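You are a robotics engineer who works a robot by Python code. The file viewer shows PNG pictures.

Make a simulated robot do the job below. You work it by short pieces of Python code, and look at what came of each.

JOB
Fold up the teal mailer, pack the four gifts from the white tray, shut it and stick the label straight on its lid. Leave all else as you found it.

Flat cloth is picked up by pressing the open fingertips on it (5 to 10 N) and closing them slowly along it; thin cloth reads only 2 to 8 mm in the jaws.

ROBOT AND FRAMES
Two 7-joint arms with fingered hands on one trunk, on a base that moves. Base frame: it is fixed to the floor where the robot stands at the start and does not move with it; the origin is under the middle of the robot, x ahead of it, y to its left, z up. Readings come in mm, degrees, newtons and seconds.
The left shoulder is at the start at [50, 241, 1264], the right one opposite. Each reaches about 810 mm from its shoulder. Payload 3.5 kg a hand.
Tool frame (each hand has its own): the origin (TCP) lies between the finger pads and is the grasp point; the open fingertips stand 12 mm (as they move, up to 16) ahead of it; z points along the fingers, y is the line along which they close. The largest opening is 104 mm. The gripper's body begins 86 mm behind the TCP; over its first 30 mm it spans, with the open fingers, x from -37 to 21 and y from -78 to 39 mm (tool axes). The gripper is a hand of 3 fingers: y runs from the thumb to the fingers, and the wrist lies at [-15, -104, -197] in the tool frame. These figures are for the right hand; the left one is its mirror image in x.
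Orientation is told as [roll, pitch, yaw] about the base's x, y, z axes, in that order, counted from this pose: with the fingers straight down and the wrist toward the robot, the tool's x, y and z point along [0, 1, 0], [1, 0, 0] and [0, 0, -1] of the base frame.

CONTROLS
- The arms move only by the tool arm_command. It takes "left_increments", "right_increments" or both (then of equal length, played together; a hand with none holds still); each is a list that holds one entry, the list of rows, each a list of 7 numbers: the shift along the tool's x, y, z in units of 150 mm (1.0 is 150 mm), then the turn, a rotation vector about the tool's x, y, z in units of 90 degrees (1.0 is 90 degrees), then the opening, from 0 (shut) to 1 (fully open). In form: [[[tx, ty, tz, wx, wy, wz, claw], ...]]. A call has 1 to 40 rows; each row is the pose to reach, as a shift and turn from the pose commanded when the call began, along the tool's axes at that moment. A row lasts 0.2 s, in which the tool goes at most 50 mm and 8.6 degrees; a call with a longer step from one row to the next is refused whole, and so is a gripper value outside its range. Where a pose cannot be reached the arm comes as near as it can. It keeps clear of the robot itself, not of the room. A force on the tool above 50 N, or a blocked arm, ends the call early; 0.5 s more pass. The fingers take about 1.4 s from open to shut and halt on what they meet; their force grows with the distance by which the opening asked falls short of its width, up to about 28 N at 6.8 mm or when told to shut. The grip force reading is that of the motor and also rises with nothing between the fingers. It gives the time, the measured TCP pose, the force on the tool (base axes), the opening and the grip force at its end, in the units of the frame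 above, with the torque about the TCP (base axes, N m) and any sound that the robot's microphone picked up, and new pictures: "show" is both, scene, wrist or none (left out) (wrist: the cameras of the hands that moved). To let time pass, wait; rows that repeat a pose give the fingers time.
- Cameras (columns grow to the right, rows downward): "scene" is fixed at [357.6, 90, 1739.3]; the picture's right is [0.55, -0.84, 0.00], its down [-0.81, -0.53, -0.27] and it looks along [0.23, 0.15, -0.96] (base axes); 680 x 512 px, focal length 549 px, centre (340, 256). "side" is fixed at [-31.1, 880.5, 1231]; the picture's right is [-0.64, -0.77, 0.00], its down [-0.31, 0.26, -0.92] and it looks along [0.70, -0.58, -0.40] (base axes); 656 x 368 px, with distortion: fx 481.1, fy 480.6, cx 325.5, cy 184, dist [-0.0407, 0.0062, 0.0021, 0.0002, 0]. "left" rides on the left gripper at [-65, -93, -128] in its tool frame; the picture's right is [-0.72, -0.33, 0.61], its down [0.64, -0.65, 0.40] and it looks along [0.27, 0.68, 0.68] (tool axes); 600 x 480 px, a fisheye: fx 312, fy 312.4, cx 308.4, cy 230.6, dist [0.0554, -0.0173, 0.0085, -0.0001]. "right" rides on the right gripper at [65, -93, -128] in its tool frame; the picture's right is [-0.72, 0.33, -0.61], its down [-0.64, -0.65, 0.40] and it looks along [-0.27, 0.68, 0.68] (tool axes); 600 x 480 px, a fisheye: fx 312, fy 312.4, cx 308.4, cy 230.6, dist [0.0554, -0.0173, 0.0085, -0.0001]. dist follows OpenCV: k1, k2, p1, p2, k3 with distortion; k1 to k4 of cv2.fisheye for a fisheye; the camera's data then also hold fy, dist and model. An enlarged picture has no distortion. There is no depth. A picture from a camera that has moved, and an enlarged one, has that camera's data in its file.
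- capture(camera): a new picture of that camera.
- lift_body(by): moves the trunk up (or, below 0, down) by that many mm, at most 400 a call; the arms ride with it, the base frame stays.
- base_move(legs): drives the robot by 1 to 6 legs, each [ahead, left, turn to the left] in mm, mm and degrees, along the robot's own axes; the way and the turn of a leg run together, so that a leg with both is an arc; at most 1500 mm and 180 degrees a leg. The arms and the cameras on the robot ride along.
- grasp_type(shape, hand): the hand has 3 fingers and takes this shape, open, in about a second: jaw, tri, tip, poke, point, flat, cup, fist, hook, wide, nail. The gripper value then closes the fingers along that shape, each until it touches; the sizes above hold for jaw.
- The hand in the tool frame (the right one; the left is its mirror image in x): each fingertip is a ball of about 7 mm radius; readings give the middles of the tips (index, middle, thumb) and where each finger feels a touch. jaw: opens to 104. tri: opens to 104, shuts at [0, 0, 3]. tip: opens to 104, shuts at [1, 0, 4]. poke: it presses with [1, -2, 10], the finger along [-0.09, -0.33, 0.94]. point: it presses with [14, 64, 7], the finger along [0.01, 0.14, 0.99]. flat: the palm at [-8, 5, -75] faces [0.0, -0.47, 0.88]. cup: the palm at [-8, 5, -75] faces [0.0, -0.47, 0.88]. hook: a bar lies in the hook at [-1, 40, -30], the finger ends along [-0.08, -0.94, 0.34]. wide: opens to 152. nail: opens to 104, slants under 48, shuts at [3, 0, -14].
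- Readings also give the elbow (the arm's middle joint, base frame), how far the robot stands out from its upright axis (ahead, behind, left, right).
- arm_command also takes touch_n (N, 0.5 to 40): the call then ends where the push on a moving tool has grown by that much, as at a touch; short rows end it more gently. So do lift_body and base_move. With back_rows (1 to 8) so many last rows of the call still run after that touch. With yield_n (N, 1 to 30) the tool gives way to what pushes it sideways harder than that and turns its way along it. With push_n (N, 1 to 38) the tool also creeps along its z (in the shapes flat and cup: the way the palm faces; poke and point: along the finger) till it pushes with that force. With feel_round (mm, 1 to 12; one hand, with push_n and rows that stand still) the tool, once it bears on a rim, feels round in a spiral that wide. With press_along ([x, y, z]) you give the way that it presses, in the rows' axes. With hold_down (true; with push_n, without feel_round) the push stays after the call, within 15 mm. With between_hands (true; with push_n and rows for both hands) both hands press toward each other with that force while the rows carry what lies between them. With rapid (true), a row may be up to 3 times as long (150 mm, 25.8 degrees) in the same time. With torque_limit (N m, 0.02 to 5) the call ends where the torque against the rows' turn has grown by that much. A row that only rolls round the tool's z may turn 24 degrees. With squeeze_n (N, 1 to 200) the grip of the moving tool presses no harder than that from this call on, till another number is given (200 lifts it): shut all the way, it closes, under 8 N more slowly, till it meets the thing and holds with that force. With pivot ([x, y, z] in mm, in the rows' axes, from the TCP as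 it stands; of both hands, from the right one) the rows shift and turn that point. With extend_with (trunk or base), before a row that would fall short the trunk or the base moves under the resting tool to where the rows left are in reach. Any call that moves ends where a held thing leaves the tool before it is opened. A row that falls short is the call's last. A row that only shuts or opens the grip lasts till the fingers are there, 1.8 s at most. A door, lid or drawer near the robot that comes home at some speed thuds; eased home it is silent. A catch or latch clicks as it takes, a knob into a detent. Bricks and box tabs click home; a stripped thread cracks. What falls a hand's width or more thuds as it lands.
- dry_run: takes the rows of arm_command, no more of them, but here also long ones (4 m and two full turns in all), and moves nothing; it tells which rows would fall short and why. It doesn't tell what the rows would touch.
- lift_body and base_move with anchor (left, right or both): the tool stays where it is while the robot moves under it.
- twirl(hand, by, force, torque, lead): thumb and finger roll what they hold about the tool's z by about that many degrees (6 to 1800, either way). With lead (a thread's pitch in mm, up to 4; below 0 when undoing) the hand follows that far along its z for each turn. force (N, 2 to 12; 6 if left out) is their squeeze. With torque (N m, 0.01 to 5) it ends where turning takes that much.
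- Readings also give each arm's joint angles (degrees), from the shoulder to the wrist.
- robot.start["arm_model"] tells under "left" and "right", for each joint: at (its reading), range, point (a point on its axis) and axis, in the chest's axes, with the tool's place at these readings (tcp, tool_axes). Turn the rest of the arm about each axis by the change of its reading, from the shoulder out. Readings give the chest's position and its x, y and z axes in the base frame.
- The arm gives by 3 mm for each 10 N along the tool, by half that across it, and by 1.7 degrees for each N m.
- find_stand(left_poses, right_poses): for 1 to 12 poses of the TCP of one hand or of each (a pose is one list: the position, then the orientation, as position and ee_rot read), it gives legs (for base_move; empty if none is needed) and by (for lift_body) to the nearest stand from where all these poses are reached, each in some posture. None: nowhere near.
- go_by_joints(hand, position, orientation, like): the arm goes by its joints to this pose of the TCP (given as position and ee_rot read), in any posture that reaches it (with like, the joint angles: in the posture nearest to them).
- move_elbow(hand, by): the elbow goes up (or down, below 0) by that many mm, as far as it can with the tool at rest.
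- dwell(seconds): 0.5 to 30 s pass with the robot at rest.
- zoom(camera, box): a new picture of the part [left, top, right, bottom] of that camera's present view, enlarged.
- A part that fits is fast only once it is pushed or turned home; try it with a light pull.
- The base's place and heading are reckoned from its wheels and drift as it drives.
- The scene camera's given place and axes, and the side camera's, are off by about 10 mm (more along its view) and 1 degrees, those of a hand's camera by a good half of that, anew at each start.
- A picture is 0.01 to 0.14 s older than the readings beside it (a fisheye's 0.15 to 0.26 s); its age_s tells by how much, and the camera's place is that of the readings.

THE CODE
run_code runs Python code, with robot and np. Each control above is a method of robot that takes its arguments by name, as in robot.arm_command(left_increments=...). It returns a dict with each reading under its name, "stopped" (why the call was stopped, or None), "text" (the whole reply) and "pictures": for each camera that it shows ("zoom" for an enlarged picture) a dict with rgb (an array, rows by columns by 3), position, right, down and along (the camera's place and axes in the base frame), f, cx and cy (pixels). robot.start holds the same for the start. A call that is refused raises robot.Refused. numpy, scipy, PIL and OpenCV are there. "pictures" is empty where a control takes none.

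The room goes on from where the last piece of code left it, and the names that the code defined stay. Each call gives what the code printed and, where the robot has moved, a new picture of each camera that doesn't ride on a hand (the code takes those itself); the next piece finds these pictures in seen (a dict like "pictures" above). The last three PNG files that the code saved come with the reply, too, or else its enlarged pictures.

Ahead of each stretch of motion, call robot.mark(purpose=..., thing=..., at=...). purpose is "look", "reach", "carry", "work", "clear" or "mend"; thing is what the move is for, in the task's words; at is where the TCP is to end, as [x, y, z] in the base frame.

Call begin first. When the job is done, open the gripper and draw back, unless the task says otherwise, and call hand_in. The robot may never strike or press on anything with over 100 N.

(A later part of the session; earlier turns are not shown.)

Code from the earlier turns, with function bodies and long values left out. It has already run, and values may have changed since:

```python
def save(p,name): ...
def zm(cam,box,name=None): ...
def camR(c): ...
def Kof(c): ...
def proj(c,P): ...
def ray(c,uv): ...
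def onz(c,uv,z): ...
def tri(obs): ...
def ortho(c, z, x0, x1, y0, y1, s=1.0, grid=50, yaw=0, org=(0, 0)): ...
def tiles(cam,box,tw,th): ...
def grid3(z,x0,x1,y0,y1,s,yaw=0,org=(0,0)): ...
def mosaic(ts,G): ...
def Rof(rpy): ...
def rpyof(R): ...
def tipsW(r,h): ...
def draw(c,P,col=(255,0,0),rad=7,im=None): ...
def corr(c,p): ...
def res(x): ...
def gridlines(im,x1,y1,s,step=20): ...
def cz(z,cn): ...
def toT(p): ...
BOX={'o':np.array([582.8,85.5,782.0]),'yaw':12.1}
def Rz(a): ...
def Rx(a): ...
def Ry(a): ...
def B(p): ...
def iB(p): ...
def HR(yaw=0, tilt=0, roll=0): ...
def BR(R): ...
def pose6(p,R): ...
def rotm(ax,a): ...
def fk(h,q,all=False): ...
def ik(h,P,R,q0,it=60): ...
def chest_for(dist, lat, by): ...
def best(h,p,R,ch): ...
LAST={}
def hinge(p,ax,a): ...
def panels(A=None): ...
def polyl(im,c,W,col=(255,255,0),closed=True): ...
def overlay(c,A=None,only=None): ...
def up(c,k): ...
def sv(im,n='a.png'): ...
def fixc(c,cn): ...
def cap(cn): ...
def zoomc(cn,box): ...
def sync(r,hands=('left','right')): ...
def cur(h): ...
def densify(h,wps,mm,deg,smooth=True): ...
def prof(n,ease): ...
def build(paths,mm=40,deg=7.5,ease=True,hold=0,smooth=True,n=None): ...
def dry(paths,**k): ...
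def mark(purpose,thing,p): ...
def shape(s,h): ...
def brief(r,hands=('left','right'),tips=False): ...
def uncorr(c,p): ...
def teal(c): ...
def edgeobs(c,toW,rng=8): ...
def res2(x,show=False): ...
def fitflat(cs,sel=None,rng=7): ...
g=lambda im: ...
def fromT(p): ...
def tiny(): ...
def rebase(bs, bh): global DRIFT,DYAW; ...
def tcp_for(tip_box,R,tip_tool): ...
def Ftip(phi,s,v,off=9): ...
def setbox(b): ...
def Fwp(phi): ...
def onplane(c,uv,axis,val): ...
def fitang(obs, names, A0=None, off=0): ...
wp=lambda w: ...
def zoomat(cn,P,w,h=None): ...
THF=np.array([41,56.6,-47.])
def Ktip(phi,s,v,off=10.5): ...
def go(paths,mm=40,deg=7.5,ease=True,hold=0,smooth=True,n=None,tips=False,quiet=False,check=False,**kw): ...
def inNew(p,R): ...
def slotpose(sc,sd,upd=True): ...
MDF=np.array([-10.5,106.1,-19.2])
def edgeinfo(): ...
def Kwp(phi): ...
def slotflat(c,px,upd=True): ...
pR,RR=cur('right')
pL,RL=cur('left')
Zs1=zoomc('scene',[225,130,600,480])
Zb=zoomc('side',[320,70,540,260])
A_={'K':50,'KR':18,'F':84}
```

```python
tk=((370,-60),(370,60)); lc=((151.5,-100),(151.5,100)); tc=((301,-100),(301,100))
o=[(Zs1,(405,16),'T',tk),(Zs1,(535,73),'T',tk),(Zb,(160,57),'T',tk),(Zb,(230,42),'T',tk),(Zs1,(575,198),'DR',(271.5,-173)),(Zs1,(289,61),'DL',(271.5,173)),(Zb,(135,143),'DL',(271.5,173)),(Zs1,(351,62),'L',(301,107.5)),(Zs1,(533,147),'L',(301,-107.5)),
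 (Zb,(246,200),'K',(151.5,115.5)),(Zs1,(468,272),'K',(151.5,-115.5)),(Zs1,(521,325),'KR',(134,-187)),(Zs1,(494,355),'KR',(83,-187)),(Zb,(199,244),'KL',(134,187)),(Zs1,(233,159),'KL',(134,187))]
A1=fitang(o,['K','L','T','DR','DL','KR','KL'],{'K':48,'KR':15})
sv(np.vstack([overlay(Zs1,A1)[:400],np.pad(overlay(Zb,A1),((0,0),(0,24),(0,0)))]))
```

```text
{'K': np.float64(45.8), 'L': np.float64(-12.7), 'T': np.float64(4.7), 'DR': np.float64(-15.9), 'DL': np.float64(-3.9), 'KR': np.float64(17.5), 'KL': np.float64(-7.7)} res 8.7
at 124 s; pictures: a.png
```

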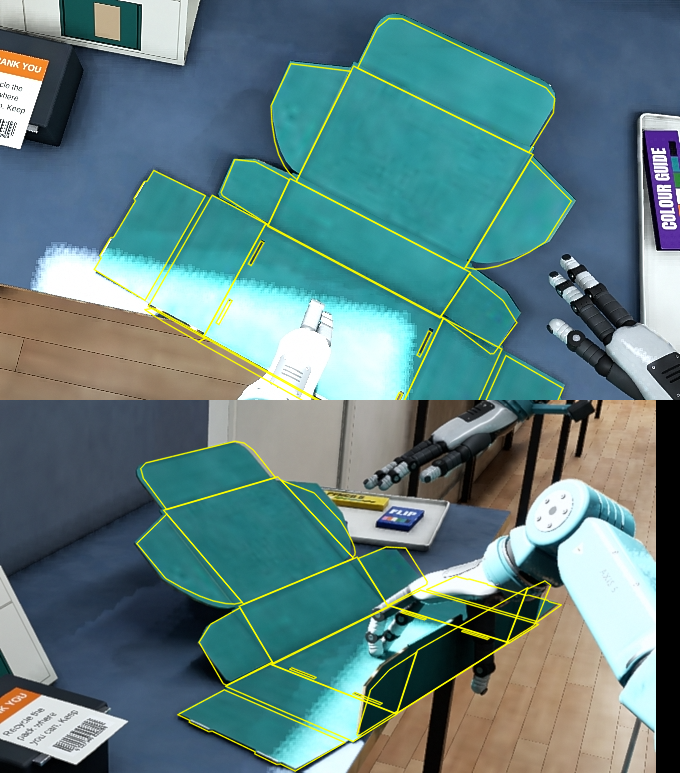

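```python
IXF=np.array([12.2,95.9,-24.2])
def wallax(phi):
    a=np.radians(phi); return np.array([np.cos(a),0,np.sin(a)]),np.array([-np.sin(a),0,np.cos(a)])
HK=np.array([77.5,0,-1.5])
def forkR(phr,dh,sig=4): return Ry(-(phr-90))@HR(90-dh,28-sig)
def earpose(phi,dl,t,s=41,phr=62):
    e,n=wallax(phi); d=np.radians(dl); v=np.array([0,1.,0]); tdir=-np.cos(d)*v+np.sin(d)*n; nn=np.sin(d)*v+np.cos(d)*n
    R=forkR(phr,dl); return (tcp_for(HK+[0,-115.5,0]+s*e+t*tdir-13.0*nn,R,IXF),R)
def Kf(phi):
    e,n=wallax(phi); R=forkR(np.interp(phi,[46,90,130],[62,90,114]),np.interp(phi,[46,70,85,100],[6,1,-3,-8]))
    return (tcp_for(HK+[0,-98,0]+43*e-10*n,R,IXF),R)
pR,RR=cur('right'); p1=earpose(46,18,115)
way=[(pR+[-10,-45,0],HR(58,8)),(p1[0]+[-5,-15,45],forkR(72,20)),p1]
out,_=build({'right':way+[earpose(46,18,0)]+[Kf(a) for a in (48,70,90,110,130)]}); t=robot.dry_run(**out)['text'].split('\n')[0]; print(t); assert 'every row' in t
mark('reach','teal mailer: back wall by its right ear',p1[0])
r=go({'right':way+[earpose(46,18,84)]},mm=25,deg=6,tips=True)
c=cap('right'); T=tipsW(r,'right'); Zr=zoomat('right',T[2]+Rz(BOX['yaw'])@[15,45,-5],220); Zs1=zoomat('scene',T[2]+Rz(BOX['yaw'])@[15,45,0],110)
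sv(np.hstack([g(overlay(Zr,A1,['K','KR','SR','DR']))[:512,:600],overlay(Zs1,A1,['K','KR','SR','DR'])[:min(512,Zr['rgb'].shape[0])]]))
```

```text
every row is in reach
t 129.3 stopped: None
  right box [  55.  -278.2  -13.6] rpy [ 27.  -13.6  63.4] F [ 0.7 -0.1  0. ] M [ -9.  21. -10.] w 96.1 g 0.0 q [  7.  46. -13.  84. 105. -66. -58.] elb [-171. -519.  209.]
    tips [  95.2 -200.7   35.8] [ 116.6 -195.2   23.6] [  59.3 -235.5   59. ]
  extra {'left_still pressing with': 20, 'left_touch': [None, [9.5, 63.1, 10.6], [-16.6, -22.2, -72.0]], 'stops so far': '1, the hardest at 50 N'}
at 130 s; pictures: scene, side, a.png
```

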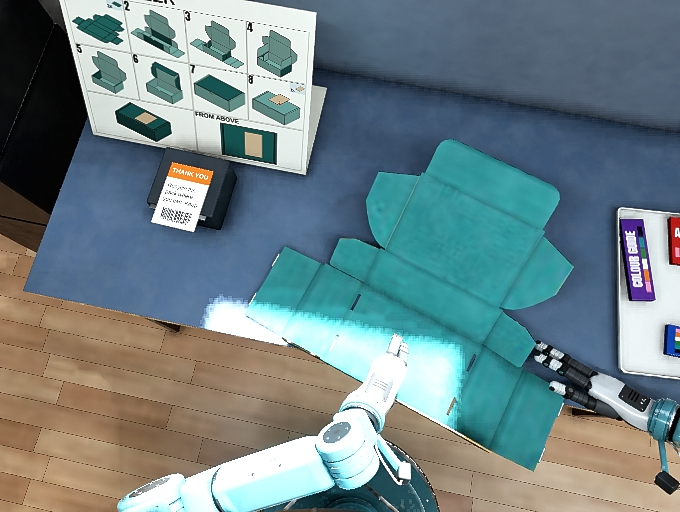

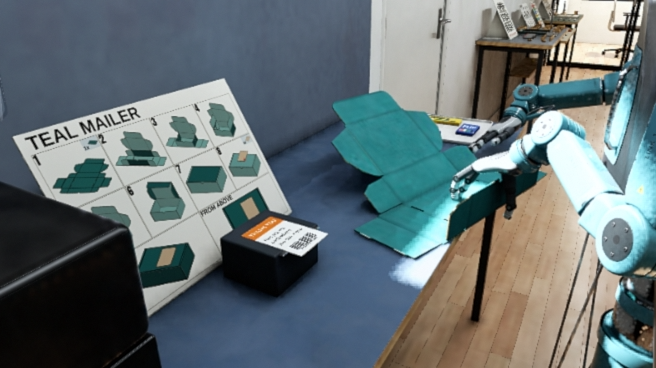

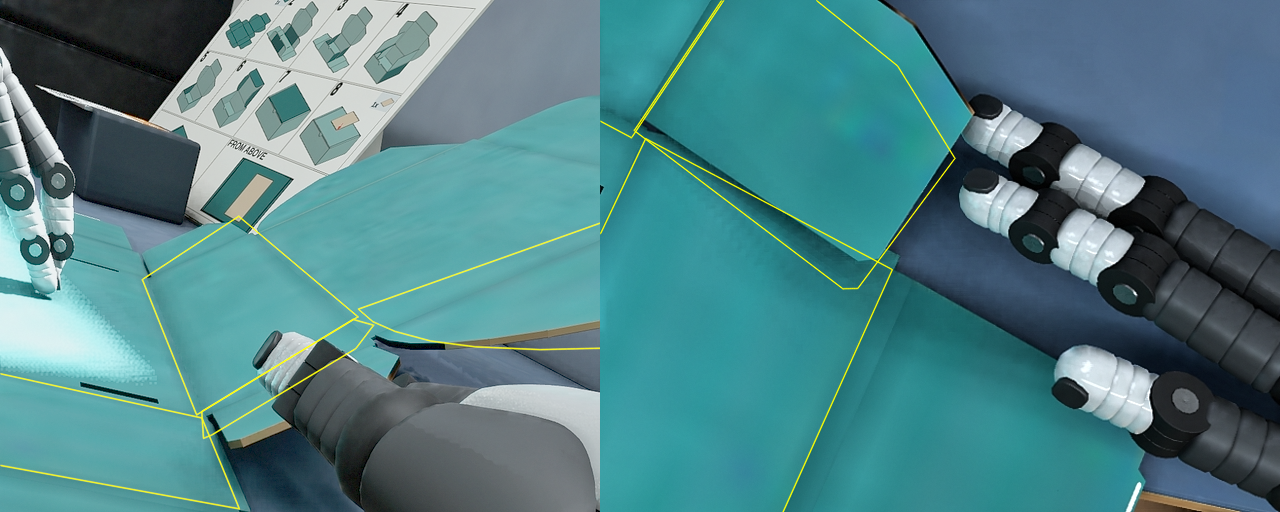

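```python
o=[(Zs1,(257,261),'KR',(80,-184)),(Zs1,(372,115),'KR',(134,-187)),(Zs1,(315,25),'KR',(146.5,-162)),(Zr,(229,443),'KR',(80,-184)),(Zr,(374,337),'K',(151.5,-115.5))]
A2=fitang(o,['K','KR'],{'K':40,'KR':12})
for a,b_ in [((257,261),(229,443))]:
    p_,e=tri([(Zs1,a),(Zr,b_)]); print(iB(p_),e)
A2.update(L=0)
Zb=zoomc('side',[320,70,540,260])
sv(np.hstack([g(overlay(Zr,A2,['K','KR','SR','DR','L','base']))[:512,:600],overlay(Zs1,A2,['K','KR','SR','DR'])])); sv(overlay(Zb,A2),'b.png')
```

```text
{'K': np.float64(35.3), 'KR': np.float64(12.2)} res 4.1
[  72.  -180.6   16.1] [0.0, 0.0]
at 132 s; pictures: a.png, b.png
```

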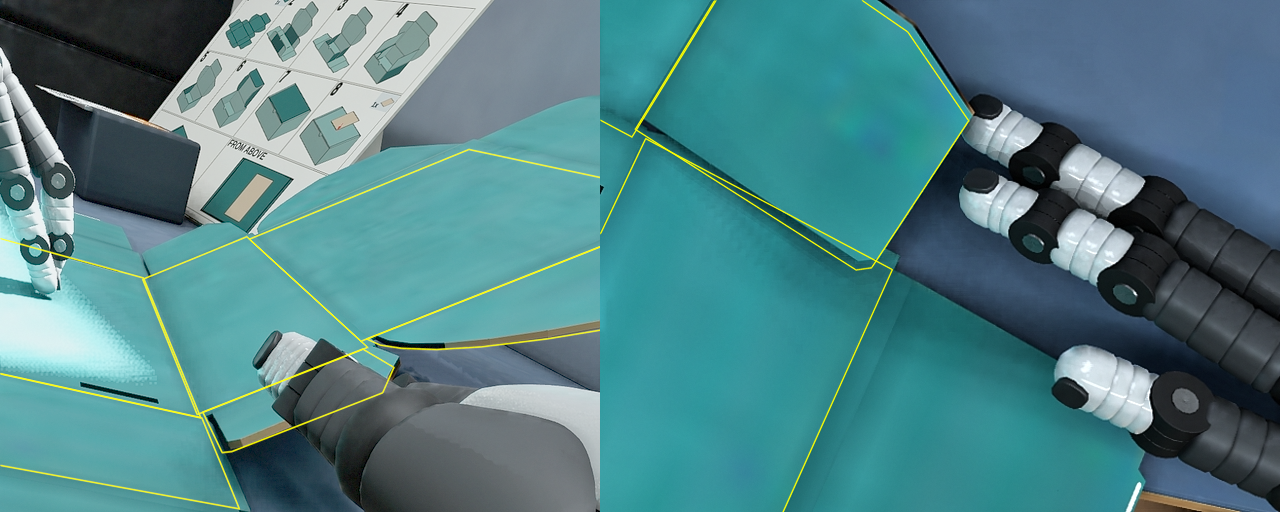

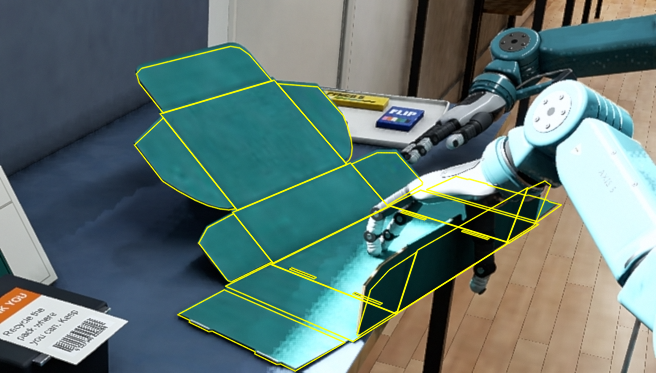

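```python
def earpose(phi,dl,t,s=47,phr=66,off=12.0):
    e,n=wallax(phi); d=np.radians(dl); v=np.array([0,1.,0]); tdir=-np.cos(d)*v+np.sin(d)*n; nn=np.sin(d)*v+np.cos(d)*n
    R=forkR(phr,dl-3,6); return (tcp_for(HK+[0,-115.5,0]+s*e+t*tdir-off*nn,R,IXF),R)
mark('reach','teal mailer: back wall by its right ear',earpose(35.5,13,0)[0])
r=go({'right':[earpose(35.5,13,98),earpose(35.5,13,80),earpose(35.5,13,40)]},mm=14,deg=5,check=True,tips=True)
T=tipsW(r,'right'); Zr=zoomat('right',T[2]+Rz(BOX['yaw'])@[15,25,-5],200); Zs1=zoomat('scene',T[2]+Rz(BOX['yaw'])@[15,25,0],110)
sv(np.hstack([g(overlay(Zr,A2,['K','KR']))[:512,:600],overlay(Zs1,A2,['K','KR'])]))
```

```text
t 134.2 stopped: None
  right box [  92.7 -239.3  -30.5] rpy [ 24.2 -16.2  71.9] F [-0.7  0.1 -0.1] M [-23. -38. -10.] w 96.1 g 0.0 q [ 22.  37. -20.  68. 101. -72. -68.] elb [-119. -466.  200.]
    tips [ 119.  -158.6   22.8] [ 140.1 -149.9   12.1] [  86.9 -198.5   43.1]
  extra {'left_still pressing with': 20, 'left_touch': [None, [11.2, 62.5, 11.5], [-14.7, -22.2, -71.0]], 'stops so far': '1, the hardest at 50 N'}
at 135 s; pictures: scene, side, a.png
```

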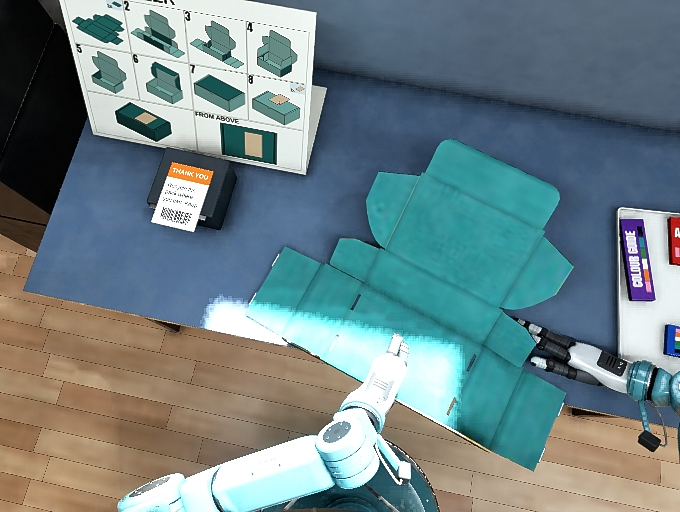

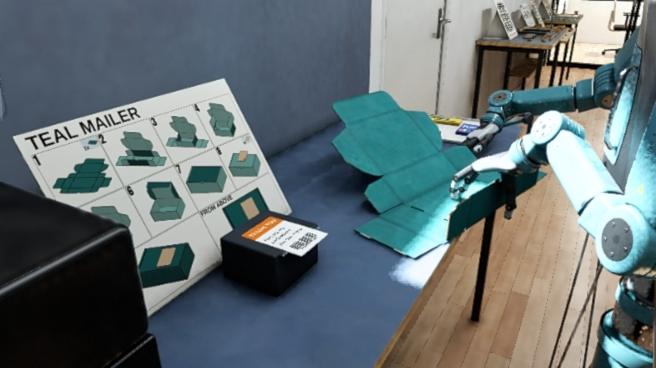

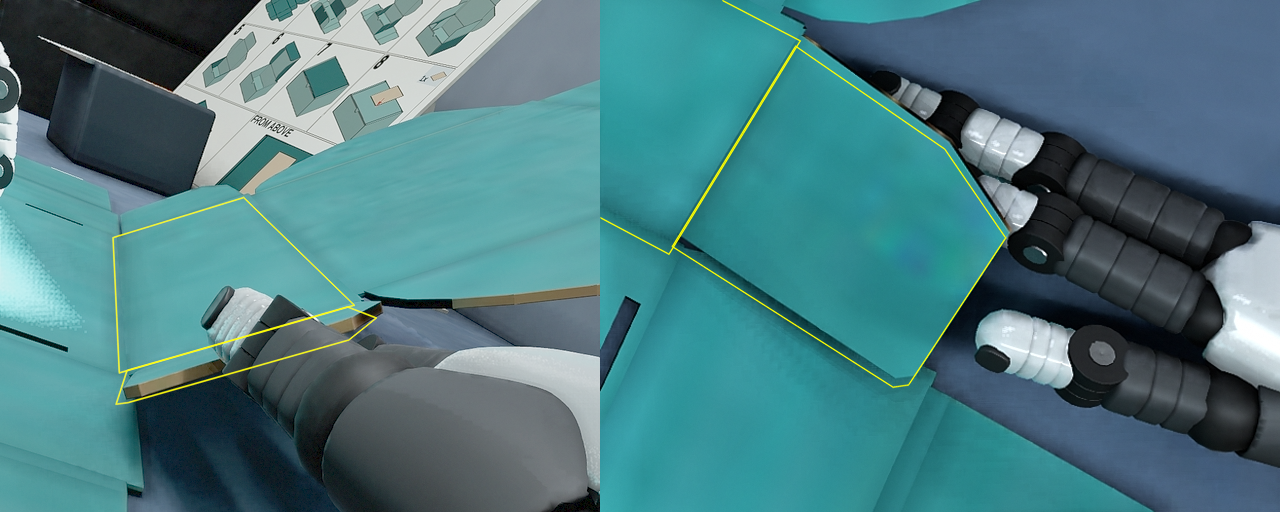

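```python
def Kf(phi):
    e,n=wallax(phi); R=forkR(np.interp(phi,[38,90,130],[66,90,114]),np.interp(phi,[38,70,85,100],[5,1,-3,-8]),np.interp(phi,[38,70],[6,3]))
    return (tcp_for(HK+[0,-99,0]+np.interp(phi,[38,70],[48,43])*e-np.interp(phi,[38,70],[11,9.5])*n,R,IXF),R)
r=go({'right':[earpose(35.5,13,10),Kf(39)]},mm=12,deg=5,check=True,tips=True)
mark('work','teal mailer: fold the back wall up',Kf(95)[0])
r=go({'right':[Kf(a) for a in (50,65,80,95)]},mm=10,deg=5,hold=2,check=True,tips=True); brief(r,['left'])
Zs1=zoomc('scene',[225,200,600,480]); Zr=cap('right'); A_={'K':95,'KR':0}
sv(np.hstack([g(overlay(Zr,A_,['K','KR','base'])),overlay(Zs1,A_)[:480]]))
```

```text
t 138.7 stopped: None
  right box [ 103.7 -183.   -36.5] rpy [ 24.7 -19.2  76.5] F [ 0.  -7.9  1.2] M [527.  72. -80.] w 0.4 g 0.1 q [ 30.  29. -23.  58.  99. -75. -73.] elb [ -92. -420.  187.]
    tips [ 122.7 -102.9   21.5] [143.4 -92.4  11.1] [  91.2 -146.9   38.9]
  extra {'left_still pressing with': 20, 'left_touch': [None, [9.7, 64.2, 10.3], None], 'right_touch': [[17.8, 40.0, -72.5], None, [26.4, 26.4, -60.5]], 'stops so far': '1, the hardest at 50 N'}
t 141.3 stopped: None
  right box [ 108.3 -175.   -21.1] rpy [ -3.3 -24.5  97.4] F [ 2.7 -2.1 -1.9] M [ 145.  200. -130.] w 96.1 g 0.0 q [ 23.  32. -21.  73.  99. -69. -93.] elb [-120. -444.  182.]
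    tips [ 84.9 -99.8  40.8] [106.  -84.7  41.4] [  60.8 -148.2   42.9]
  extra {'left_mean force': [-0.32, 5.72, 20.46], 'left_still pressing with': 20, 'left_touch': [None, [9.5, 60.9, 10.8], [-16.9, -24.0, -71.9]], 'right_mean force': [3.26, -2.47, -2.35], 'right_touch': [[19.1, 53.5, -63.1], None, [18.9, 23.4, -68.9]], 'stops so far': '1, the hardest at 50 N'}
t 141.3 stopped: None
  left box [-45.7   8.4   4.9] rpy [ 0.2 -6.5  3.8] F [ 0.7  6.1 20.1] M [  292. -1224.   240.] w 94.7 g 0.0 q [  8.  15. -55. 120. -21. -77.  46.] elb [-376.  199.  129.]
  extra {'left_mean force': [-0.32, 5.72, 20.46], 'left_still pressing with': 20, 'left_touch': [None, [9.5, 60.9, 10.8], [-16.9, -24.0, -71.9]], 'right_mean force': [3.26, -2.47, -2.35], 'right_touch': [[19.1, 53.5, -63.1], None, [18.9, 23.4, -68.9]], 'stops so far': '1, the hardest at 50 N'}
at 142 s; pictures: scene, side, a.png
```

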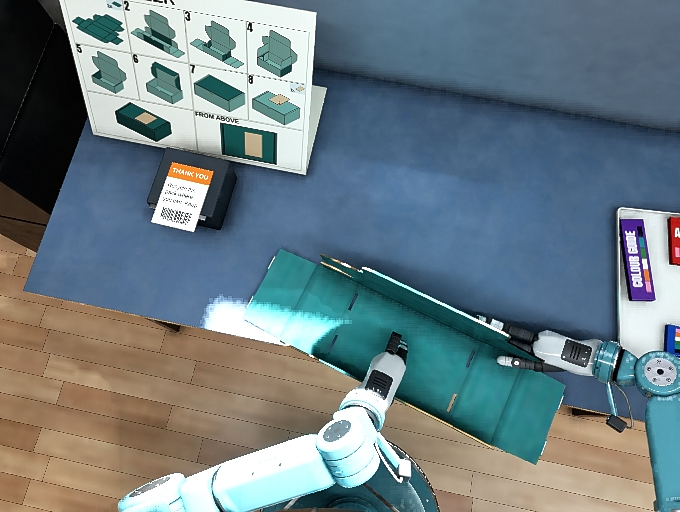

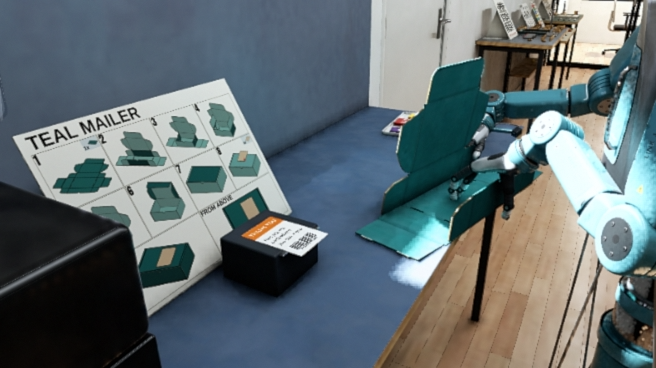

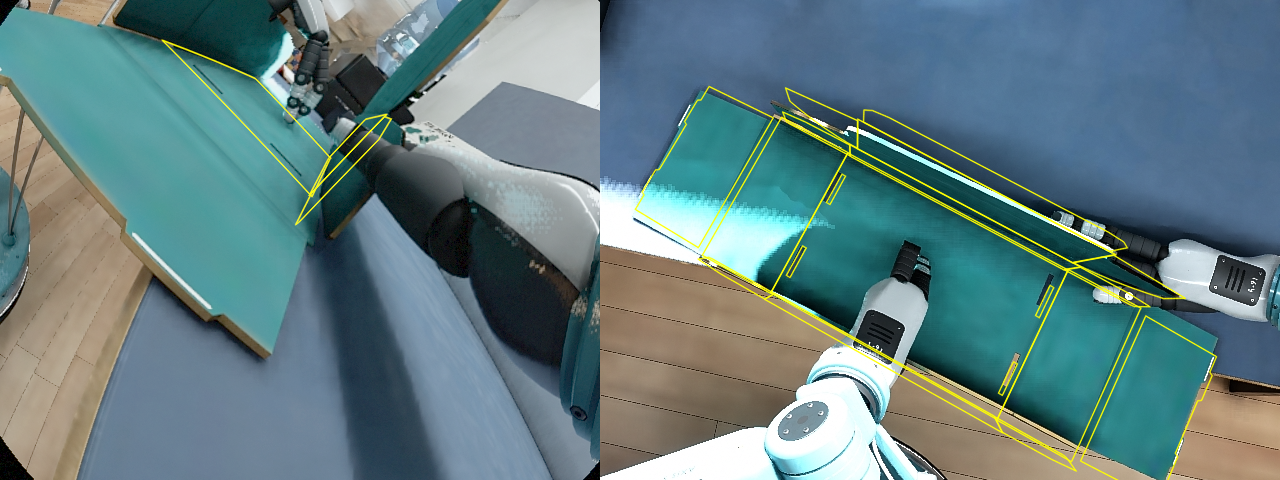

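```python
BOX['o']=B((1,3,0)); BOX['yaw']+=1.7
def Kf(phi):
    e,n=wallax(phi); R=forkR(np.interp(phi,[38,90,130],[66,90,116]),np.interp(phi,[38,70,85,100],[5,1,-2,-5]),np.interp(phi,[38,70],[6,3]))
    return (tcp_for(HK+[0,-106,0]+np.interp(phi,[38,70],[48,43])*e-np.interp(phi,[38,70],[11,9.5])*n,R,IXF),R)
mark('work','teal mailer: crease the back wall',Kf(132)[0])
r=go({'right':[Kf(a) for a in (105,118,132)]},mm=7,deg=4,hold=4,check=True,tips=True); brief(r,['left'])
Zb=zoomc('side',[330,70,570,270]); Zr=cap('right'); A_={'K':130,'KR':0}
sv(np.hstack([g(overlay(Zr,A_,['K','KR','base']))[:373],overlay(Zb,A_)]))
```

```text
t 144.7 stopped: None
  right box [ 103.  -181.1  -10.4] rpy [-27.8 -20.5 105.2] F [4.  0.1 1.5] M [ 146.  246. -310.] w 96.1 g 0.1 q [  11.   33.  -16.   89.   94.  -56. -107.] elb [-185. -464.  173.]
    tips [  59.9 -105.7   38.2] [ 78.8 -91.1  47.7] [  36.7 -153.8   30.5]
  extra {'left_mean force': [-1.6, 4.49, 20.77], 'left_still pressing with': 20, 'left_touch': [None, [10.7, 61.8, 11.8], [-17.4, -24.9, -72.2]], 'right_mean force': [3.89, 0.09, 1.07], 'right_touch': [[16.5, 96.4, -22.8], None, [21.7, 25.6, -67.3]], 'stops so far': '1, the hardest at 50 N'}
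t 144.7 stopped: None
  left box [-48.1   5.6   4.6] rpy [ 0.1 -6.6  1.9] F [-0.7  4.8 20.5] M [  272. -1264.   230.] w 93.4 g 0.2 q [  8.  15. -55. 120. -21. -77.  46.] elb [-371.  207.  129.]
  extra {'left_mean force': [-1.6, 4.49, 20.77], 'left_still pressing with': 20, 'left_touch': [None, [10.7, 61.8, 11.8], [-17.4, -24.9, -72.2]], 'right_mean force': [3.89, 0.09, 1.07], 'right_touch': [[16.5, 96.4, -22.8], None, [21.7, 25.6, -67.3]], 'stops so far': '1, the hardest at 50 N'}
at 145 s; pictures: scene, side, a.png
```

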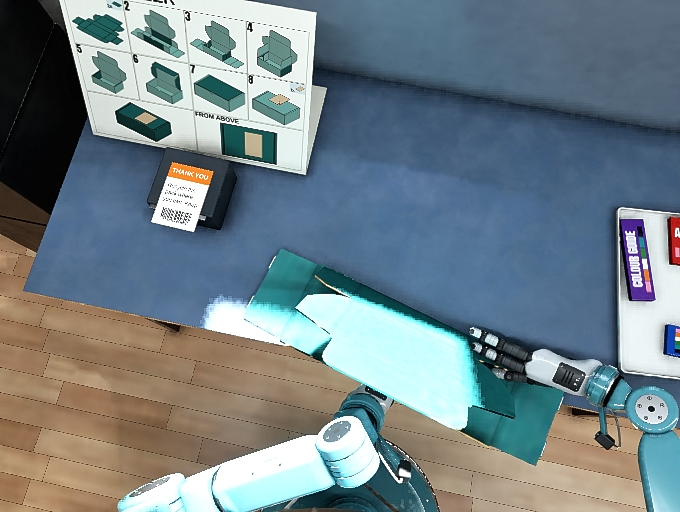

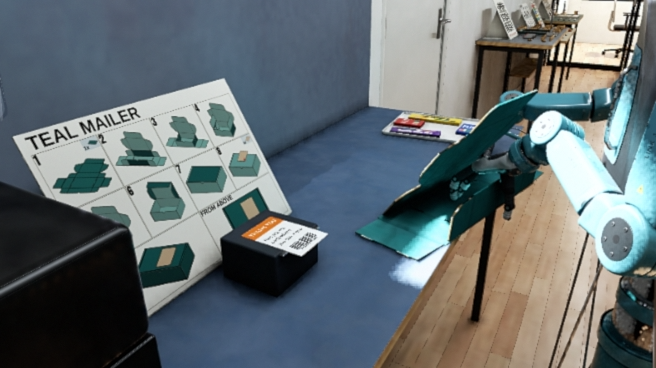

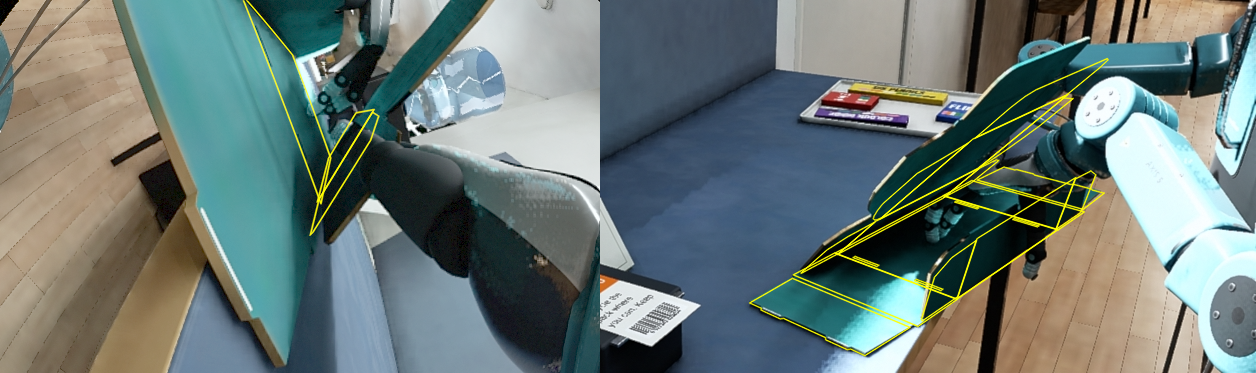

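```python
print('cam',iB(Zr['position']))
mark('work','teal mailer: crease the back wall',Kf(144)[0])
r=go({'right':[Kf(a) for a in (138,144)]},mm=4,deg=4,hold=4,check=True,tips=True); brief(r,['left'])
Zb=zoomc('side',[330,70,570,270]); Zr=cap('right'); A_={'K':134,'KR':0}
sv(np.hstack([g(overlay(Zr,A_,['K','KR','base']))[:373],overlay(Zb,A_)]))
```

```text
cam [  25.6 -326.8   31.3]
t 147.3 stopped: None
  right box [  95.6 -181.7  -15.5] rpy [-27.8 -20.6 105.2] F [3.8 1.8 2.3] M [ 157.  255. -280.] w 96.1 g 0.2 q [  10.   33.  -15.   90.   95.  -56. -108.] elb [-191. -467.  170.]
    tips [  52.9 -106.    34. ] [ 71.5 -91.8  42.8] [  28.4 -153.6   25.5]
  extra {'left_mean force': [-1.82, 3.95, 20.41], 'left_still pressing with': 20, 'left_touch': [None, [10.6, 61.5, 12.0], [-16.9, -25.2, -71.7]], 'right_mean force': [3.32, 0.93, 1.68], 'right_touch': [[15.6, 95.7, -22.8], None, None], 'stops so far': '1, the hardest at 50 N'}
t 147.3 stopped: None
  left box [-48.5   5.7   4.8] rpy [ 0.2 -6.5  1.9] F [-1.7  4.5 20.7] M [  210. -1288.   300.] w 93.5 g 0.1 q [  8.  15. -55. 120. -21. -77.  46.] elb [-371.  207.  129.]
  extra {'left_mean force': [-1.82, 3.95, 20.41], 'left_still pressing with': 20, 'left_touch': [None, [10.6, 61.5, 12.0], [-16.9, -25.2, -71.7]], 'right_mean force': [3.32, 0.93, 1.68], 'right_touch': [[15.6, 95.7, -22.8], None, None], 'stops so far': '1, the hardest at 50 N'}
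at 148 s; pictures: scene, side, a.png
```

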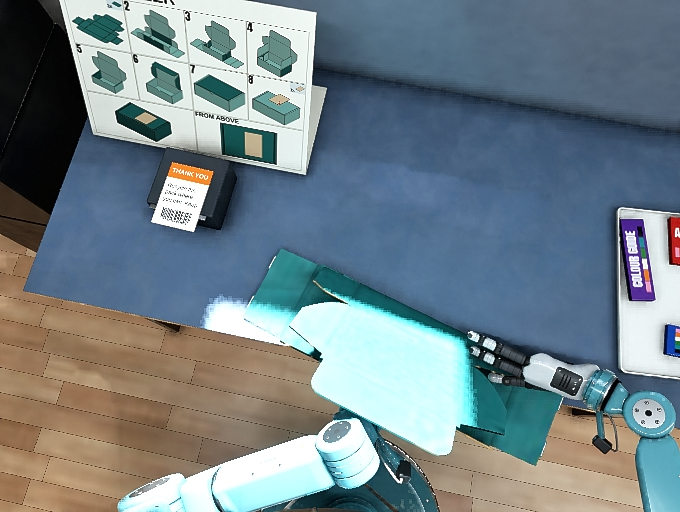

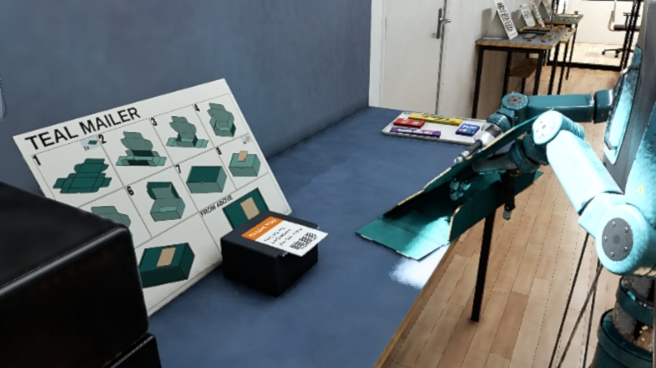

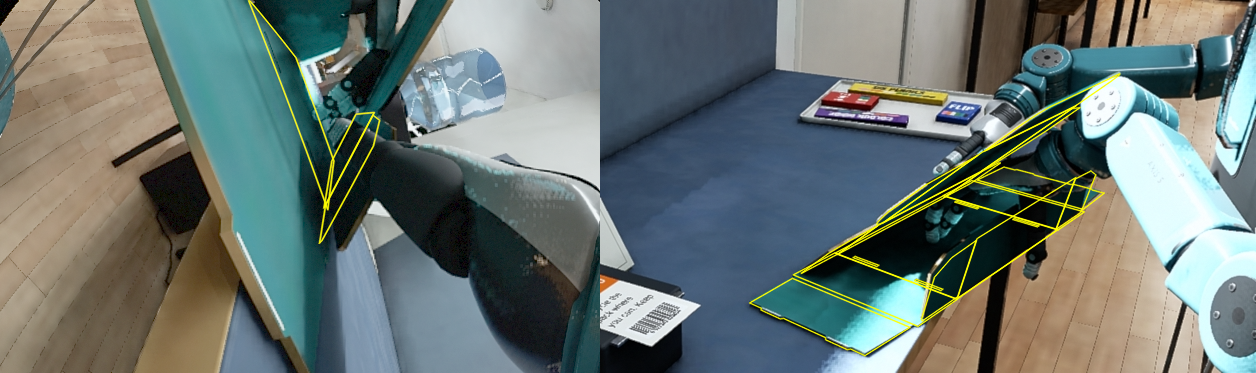

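```python
r=go({'right':[Kf(148)]},mm=4,deg=4,hold=2,tips=True)
r=go({'right':[Kf(a) for a in (135,118,100,84)]},mm=10,deg=5,hold=2,check=True,tips=True); brief(r,['left'])
Zb=zoomc('side',[330,40,570,270]); Zs1=zoomc('scene',[225,200,600,480]); A_={'K':83,'KR':0}
sv(np.vstack([overlay(Zs1,A_)[40:],np.pad(overlay(Zb,A_),((0,0),(0,24),(0,0)))]))
```

```text
t 151.2 stopped: None
  right box [  95.2 -182.1  -17.5] rpy [-27.7 -20.9 104.9] F [ 4.7 -1.   3.9] M [ 351.  386. -300.] w 0.0 g 0.0 q [   9.   33.  -15.   89.   95.  -55. -108.] elb [-190. -464.  171.]
    tips [  52.7 -105.8   33.4] [ 71.7 -92.4  41.2] [  26.4 -154.3   23. ]
  extra {'left_mean force': [-2.35, 4.1, 20.26], 'left_still pressing with': 20, 'left_touch': [None, [9.2, 62.2, 10.7], [-17.6, -24.9, -71.4]], 'right_mean force': [4.14, 0.69, 3.18], 'right_touch': [[14.6, 96.1, -22.7], None, [20.7, 26.1, -67.5]], 'stops so far': '1, the hardest at 50 N'}
t 154.0 stopped: None
  right box [ 103.8 -184.4  -24.3] rpy [  2.6 -25.1  90.9] F [ 0.6  0.9 -1. ] M [ -6.  41. -40.] w 0.0 g 0.0 q [ 25.  31. -21.  70.  99. -70. -89.] elb [-127. -436.  181.]
    tips [  92.9 -107.8   39.1] [113.7 -94.6  38.2] [  64.1 -154.2   44.3]
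  extra {'left_mean force': [-1.27, 3.98, 19.79], 'left_still pressing with': 20, 'left_touch': [None, [10.5, 61.8, 11.0], [-16.7, -26.3, -72.3]], 'right_mean force': [0.3, -0.62, -0.09], 'right_touch': [[18.4, 52.3, -61.4], None, [22.0, 24.5, -64.2]], 'stops so far': '1, the hardest at 50 N'}
t 154.0 stopped: None
  left box [-48.4   5.8   4.3] rpy [ 0.1 -6.5  1.9] F [-1.4  4.2 20. ] M [  233. -1260.   220.] w 93.2 g 0.0 q [  8.  15. -55. 120. -21. -77.  46.] elb [-371.  207.  129.]
  extra {'left_mean force': [-1.27, 3.98, 19.79], 'left_still pressing with': 20, 'left_touch': [None, [10.5, 61.8, 11.0], [-16.7, -26.3, -72.3]], 'right_mean force': [0.3, -0.62, -0.09], 'right_touch': [[18.4, 52.3, -61.4], None, [22.0, 24.5, -64.2]], 'stops so far': '1, the hardest at 50 N'}
at 154 s; pictures: scene, side, a.png
```

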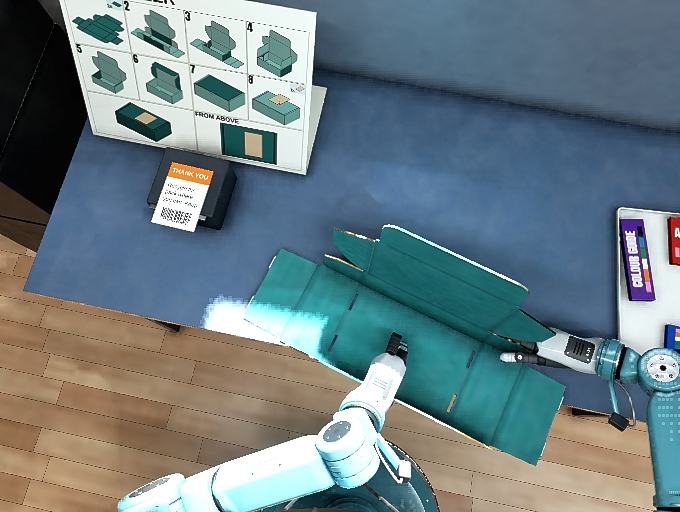

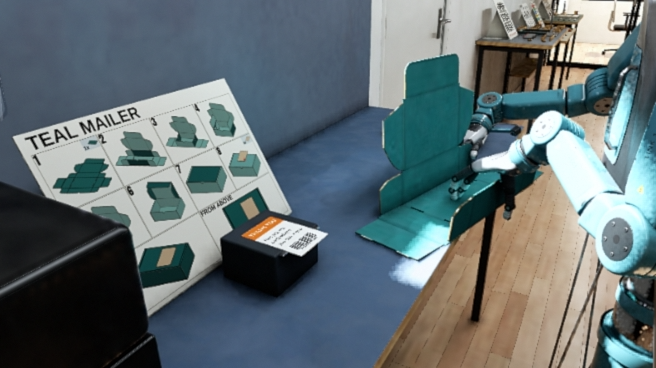

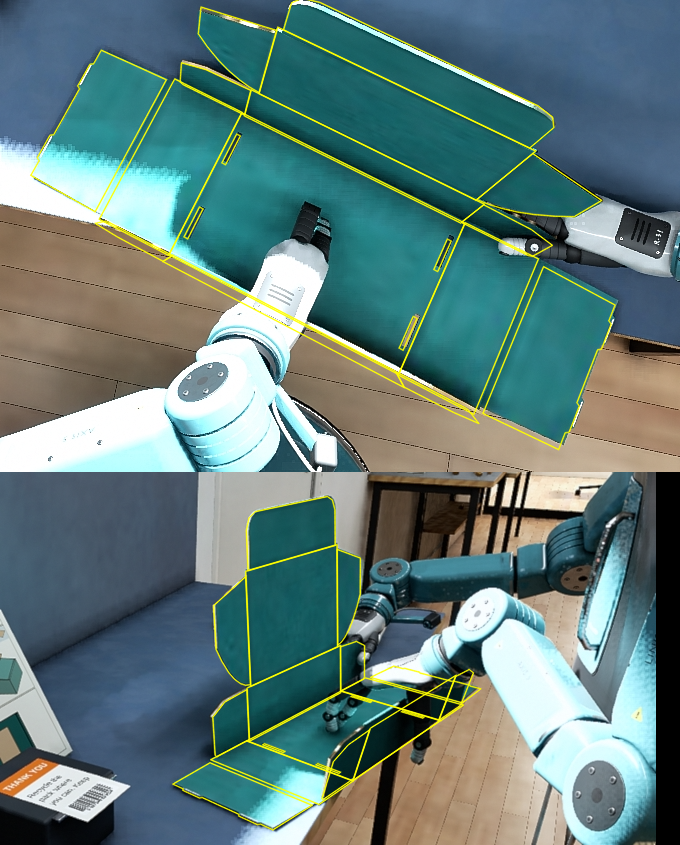

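```python
def mir(v,h): return np.array([v[0]*(1 if h=='right' else -1),v[1],v[2]])
def HRm(h,yaw,tilt=0,roll=0): return HR(yaw,tilt,roll) if h=='right' else HR(-yaw,tilt,-roll)
def earpush(h,which,phi,dl,t,yaw=90,s=36,off=9.5,tilt=16):
    sg=-1 if h=='right' else 1; e,n=wallax(phi); hg=np.array([77.5,sg*115.5,-1.5])
    if which=='F': e=e*[-1,1,1]; n=n*[-1,1,1]; hg=hg*[-1,1,1]
    d=np.radians(dl); v=np.array([0,sg,0.]); tdir=np.cos(d)*v+np.sin(d)*n; out=np.sin(d)*v-np.cos(d)*n
    R=HRm(h,yaw,tilt); tips=[R@mir(IXF,h),R@mir(MDF,h)]; k=int(np.argmin([q@out for q in tips]))
    p=hg+s*e+t*tdir+off*out; p[2]=s
    return (p-tips[k],R)
def showtips(h,wps):
    for p,R in wps: print(*[(p+R@mir(q,h)).round() for q in (IXF,MDF,THF)])
pR,RR=cur('right')
Kw=[earpush('right','K',ph,d,t,y) for ph,d,t,y in [(80,0,52,88),(86,20,55,85),(87,45,57,82),(85,68,58,80),(82,90,44,82),(80,115,44,86),(80,132,46,90),(80,146,48,90)]]
showtips('right',Kw)
mark('work','teal mailer: fold the right back ear in',Kw[-1][0])
r=go({'right':[(pR+[1,-30,0],RR),(Kw[0][0]+[3,0,0],Kw[0][1])]},mm=18,check=True,tips=True)
r=go({'right':Kw[1:]},mm=14,hold=3,check=True,tips=True); brief(r,['left'])
Zs1=zoomc('scene',[340,270,600,470]); A_={'K':80,'KR':146,'F':88}; Zr=cap('right')
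sv(np.hstack([g(overlay(Zr,A_,['K','KR','base'])),overlay(Zs1,A_,['K','KR','base','F','FR'])[:480]]))
```

```text
[  93. -168.   36.] [ 116. -157.   34.] [  63. -211.   47.]
[  70. -170.   36.] [  94. -161.   34.] [  38. -212.   47.]
[  46. -163.   36.] [  70. -155.   34.] [  11. -202.   47.]
[  31. -146.   36.] [  55. -139.   34.] [  -5. -184.   47.]
[  15. -133.   38.] [  39. -125.   36.] [ -20. -173.   49.]
[  17. -115.   38.] [  41. -106.   36.] [ -15. -157.   49.]
[  21. -103.   38.] [ 44. -92.  36.] [  -8. -147.   49.]
[ 27. -92.  38.] [ 50. -81.  36.] [  -2. -136.   49.]
t 156.2 stopped: None
  right box [ 104.9 -255.4  -15.8] rpy [ -0.1 -16.   88.3] F [ 0.8 -0.1 -0.8] M [  4.  40. -10.] w 95.8 g 0.1 q [ 20.  41. -19.  79.  97. -67. -83.] elb [-146. -487.  206.]
    tips [  96.  -170.    35.1] [ 118.2 -157.6   32.2] [  65.2 -213.2   45.2]
  extra {'left_still pressing with': 20, 'left_touch': [None, [10.5, 62.1, 11.9], [-16.9, -25.6, -72.2]], 'stops so far': '1, the hardest at 50 N'}
t 160.1 stopped: None
  right box [  38.3 -180.8  -13. ] rpy [ -0.6 -16.3  90.2] F [-0.7  0.9 -0.3] M [ 58. -26.  30.] w 0.1 g 0.0 q [ 12.  40. -24.  98.  87. -58. -70.] elb [-177. -488.  188.]
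    tips [ 26.8 -96.6  33.2] [ 48.9 -82.7  38.9] [  -2.6 -141.    45.8]
  extra {'left_mean force': [-0.97, 4.4, 19.75], 'left_still pressing with': 20, 'left_touch': [None, [9.8, 62.3, 11.0], [-17.4, -26.4, -72.7]], 'right_mean force': [-0.39, -0.41, 0.35], 'right_touch': [None, [-15.1, 116.8, -22.3], None], 'stops so far': '1, the hardest at 50 N'}
t 160.1 stopped: None
  left box [-48.5   5.6   4.4] rpy [ 0.1 -6.5  1.8] F [-1.   3.  19.3] M [  241. -1281.   250.] w 92.3 g 0.0 q [  8.  15. -55. 120. -21. -77.  46.] elb [-371.  205.  130.]
  extra {'left_mean force': [-0.97, 4.4, 19.75], 'left_still pressing with': 20, 'left_touch': [None, [9.8, 62.3, 11.0], [-17.4, -26.4, -72.7]], 'right_mean force': [-0.39, -0.41, 0.35], 'right_touch': [None, [-15.1, 116.8, -22.3], None], 'stops so far': '1, the hardest at 50 N'}
at 160 s; pictures: scene, side, a.png
```

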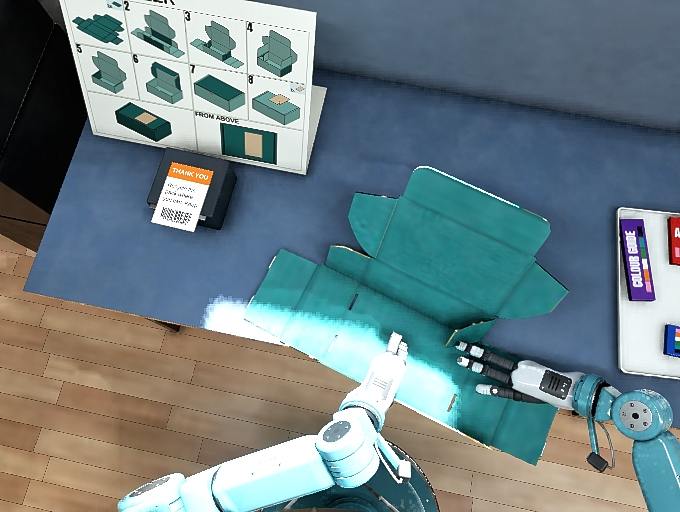

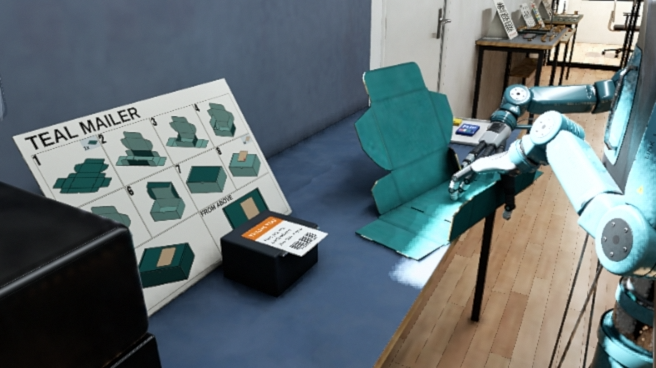

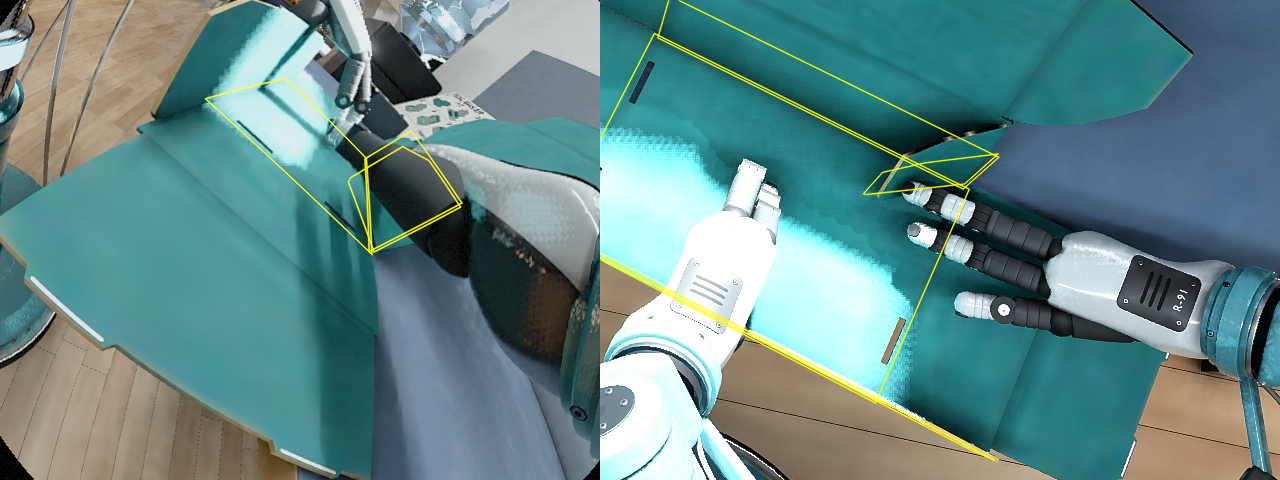

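```python
o=[(Zs1,(405,124),'KR',(149.5,-115.5)),(Zs1,(305,157),'KR',(134,-187)),(Zs1,(278,195),'KR',(83,-187)),(Zs1,(593,55),'DR',(271.5,-173))]
A2=fitang(o,['K','KR'],{'K':62,'KR':135},off=-1.5)
Kw=[earpush('right','K',A2['K']-1,d,46,90,s=34) for d in (140,148)]; showtips('right',Kw)
```

```text
{'K': np.float64(61.5), 'KR': np.float64(138.6)} res 2.9
[ 39. -98.  36.] [ 62. -86.  34.] [  11. -142.   47.]
[ 43. -93.  36.] [ 66. -82.  34.] [  15. -137.   47.]
at 160 s; pictures: none, as the robot has not moved
```

```python
p,R=cur('right')
r=go({'right':[(p+[6,7,-3],R)]},mm=5,hold=2,tips=True)
Fw=[earpush('right','F',ph,d,t,y) for ph,d,t,y in [(88,0,55,84),(93,20,55,86),(93,45,56,88),(90,68,56,90),(88,90,56,92),(86,115,58,96),(80,132,45,98),(74,147,46,98)]]
showtips('right',Fw)
R0=Fw[0][1]; a0=Fw[0][0]+[-7,0,0]
way=[(p+[-10,-25,2],R),(p+[-22,-70,4],R),(tcp_for((-25,-205,38),HR(88,16),MDF),HR(88,16)),(tcp_for((-88,-208,37),R0,MDF),R0),(a0+[0,-18,0],R0),(a0,R0)]
out,_=build({'right':way+Fw[1:]}); t=robot.dry_run(**out)['text'].split('\n')[0]; print(t); assert 'every row' in t
mark('reach','teal mailer: right front ear',a0)
r=go({'right':way},mm=25,tips=True)
Zs1=zoomc('scene',[340,270,600,490]); A_={'K':78,'KR':92,'F':88}; Zr=cap('right')
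sv(np.hstack([g(overlay(Zr,A_,['K','KR','base','F','FR'])),overlay(Zs1,A_,['K','KR','base','F','FR'])[:480]]))
```

```text
t 163.7 stopped: None
  right box [  45.4 -172.8  -16.3] rpy [ -0.6 -16.2  90.2] F [-0.6 -0.9  0.3] M [ 67. -37.  50.] w 0.1 g 0.0 q [ 14.  38. -25.  96.  86. -58. -70.] elb [-172. -479.  184.]
    tips [ 33.1 -89.3  29.6] [ 55.6 -76.6  32. ] [   4.6 -133.    42.5]
  extra {'left_mean force': [-1.86, 4.02, 20.78], 'left_still pressing with': 20, 'left_touch': [None, [9.6, 62.1, 11.6], [-17.2, -26.5, -71.9]], 'right_mean force': [-0.4, -0.57, 0.2], 'right_touch': [None, [-14.9, 113.7, -17.9], None], 'stops so far': '1, the hardest at 50 N'}
[-112. -179.   38.] [ -88. -170.   36.] [-145. -220.   49.]
[ -89. -180.   38.] [ -66. -170.   36.] [-121. -222.   49.]
[ -66. -172.   38.] [ -43. -162.   36.] [ -96. -215.   49.]
[ -52. -156.   38.] [ -29. -145.   36.] [ -81. -201.   49.]
[ -45. -137.   38.] [ -23. -125.   36.] [ -72. -182.   49.]
[ -45. -113.   38.] [ -24. -100.   36.] [ -69. -160.   49.]
[-45. -92.  36.] [-24. -78.  34.] [ -67. -140.   47.]
[-56. -82.  36.] [-35. -68.  34.] [ -78. -130.   47.]
every row is in reach
t 167.0 stopped: None
  right box [-114.8 -266.8  -15.9] rpy [ -0.4 -15.9  84.3] F [-0.5 -0.4 -0.4] M [  8. -21.  20.] w 0.1 g 0.1 q [-36.  51.  -2. 122.  93. -40. -79.] elb [-316. -572.  268.]
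    tips [-118.3 -182.2   29.6] [ -94.7 -171.8   31.8] [-151.2 -222.7   42.8]
  extra {'left_still pressing with': 20, 'left_touch': [None, [9.7, 61.3, 10.8], [-17.2, -26.2, -72.3]], 'stops so far': '1, the hardest at 50 N'}
at 167 s; pictures: scene, side, a.png
```

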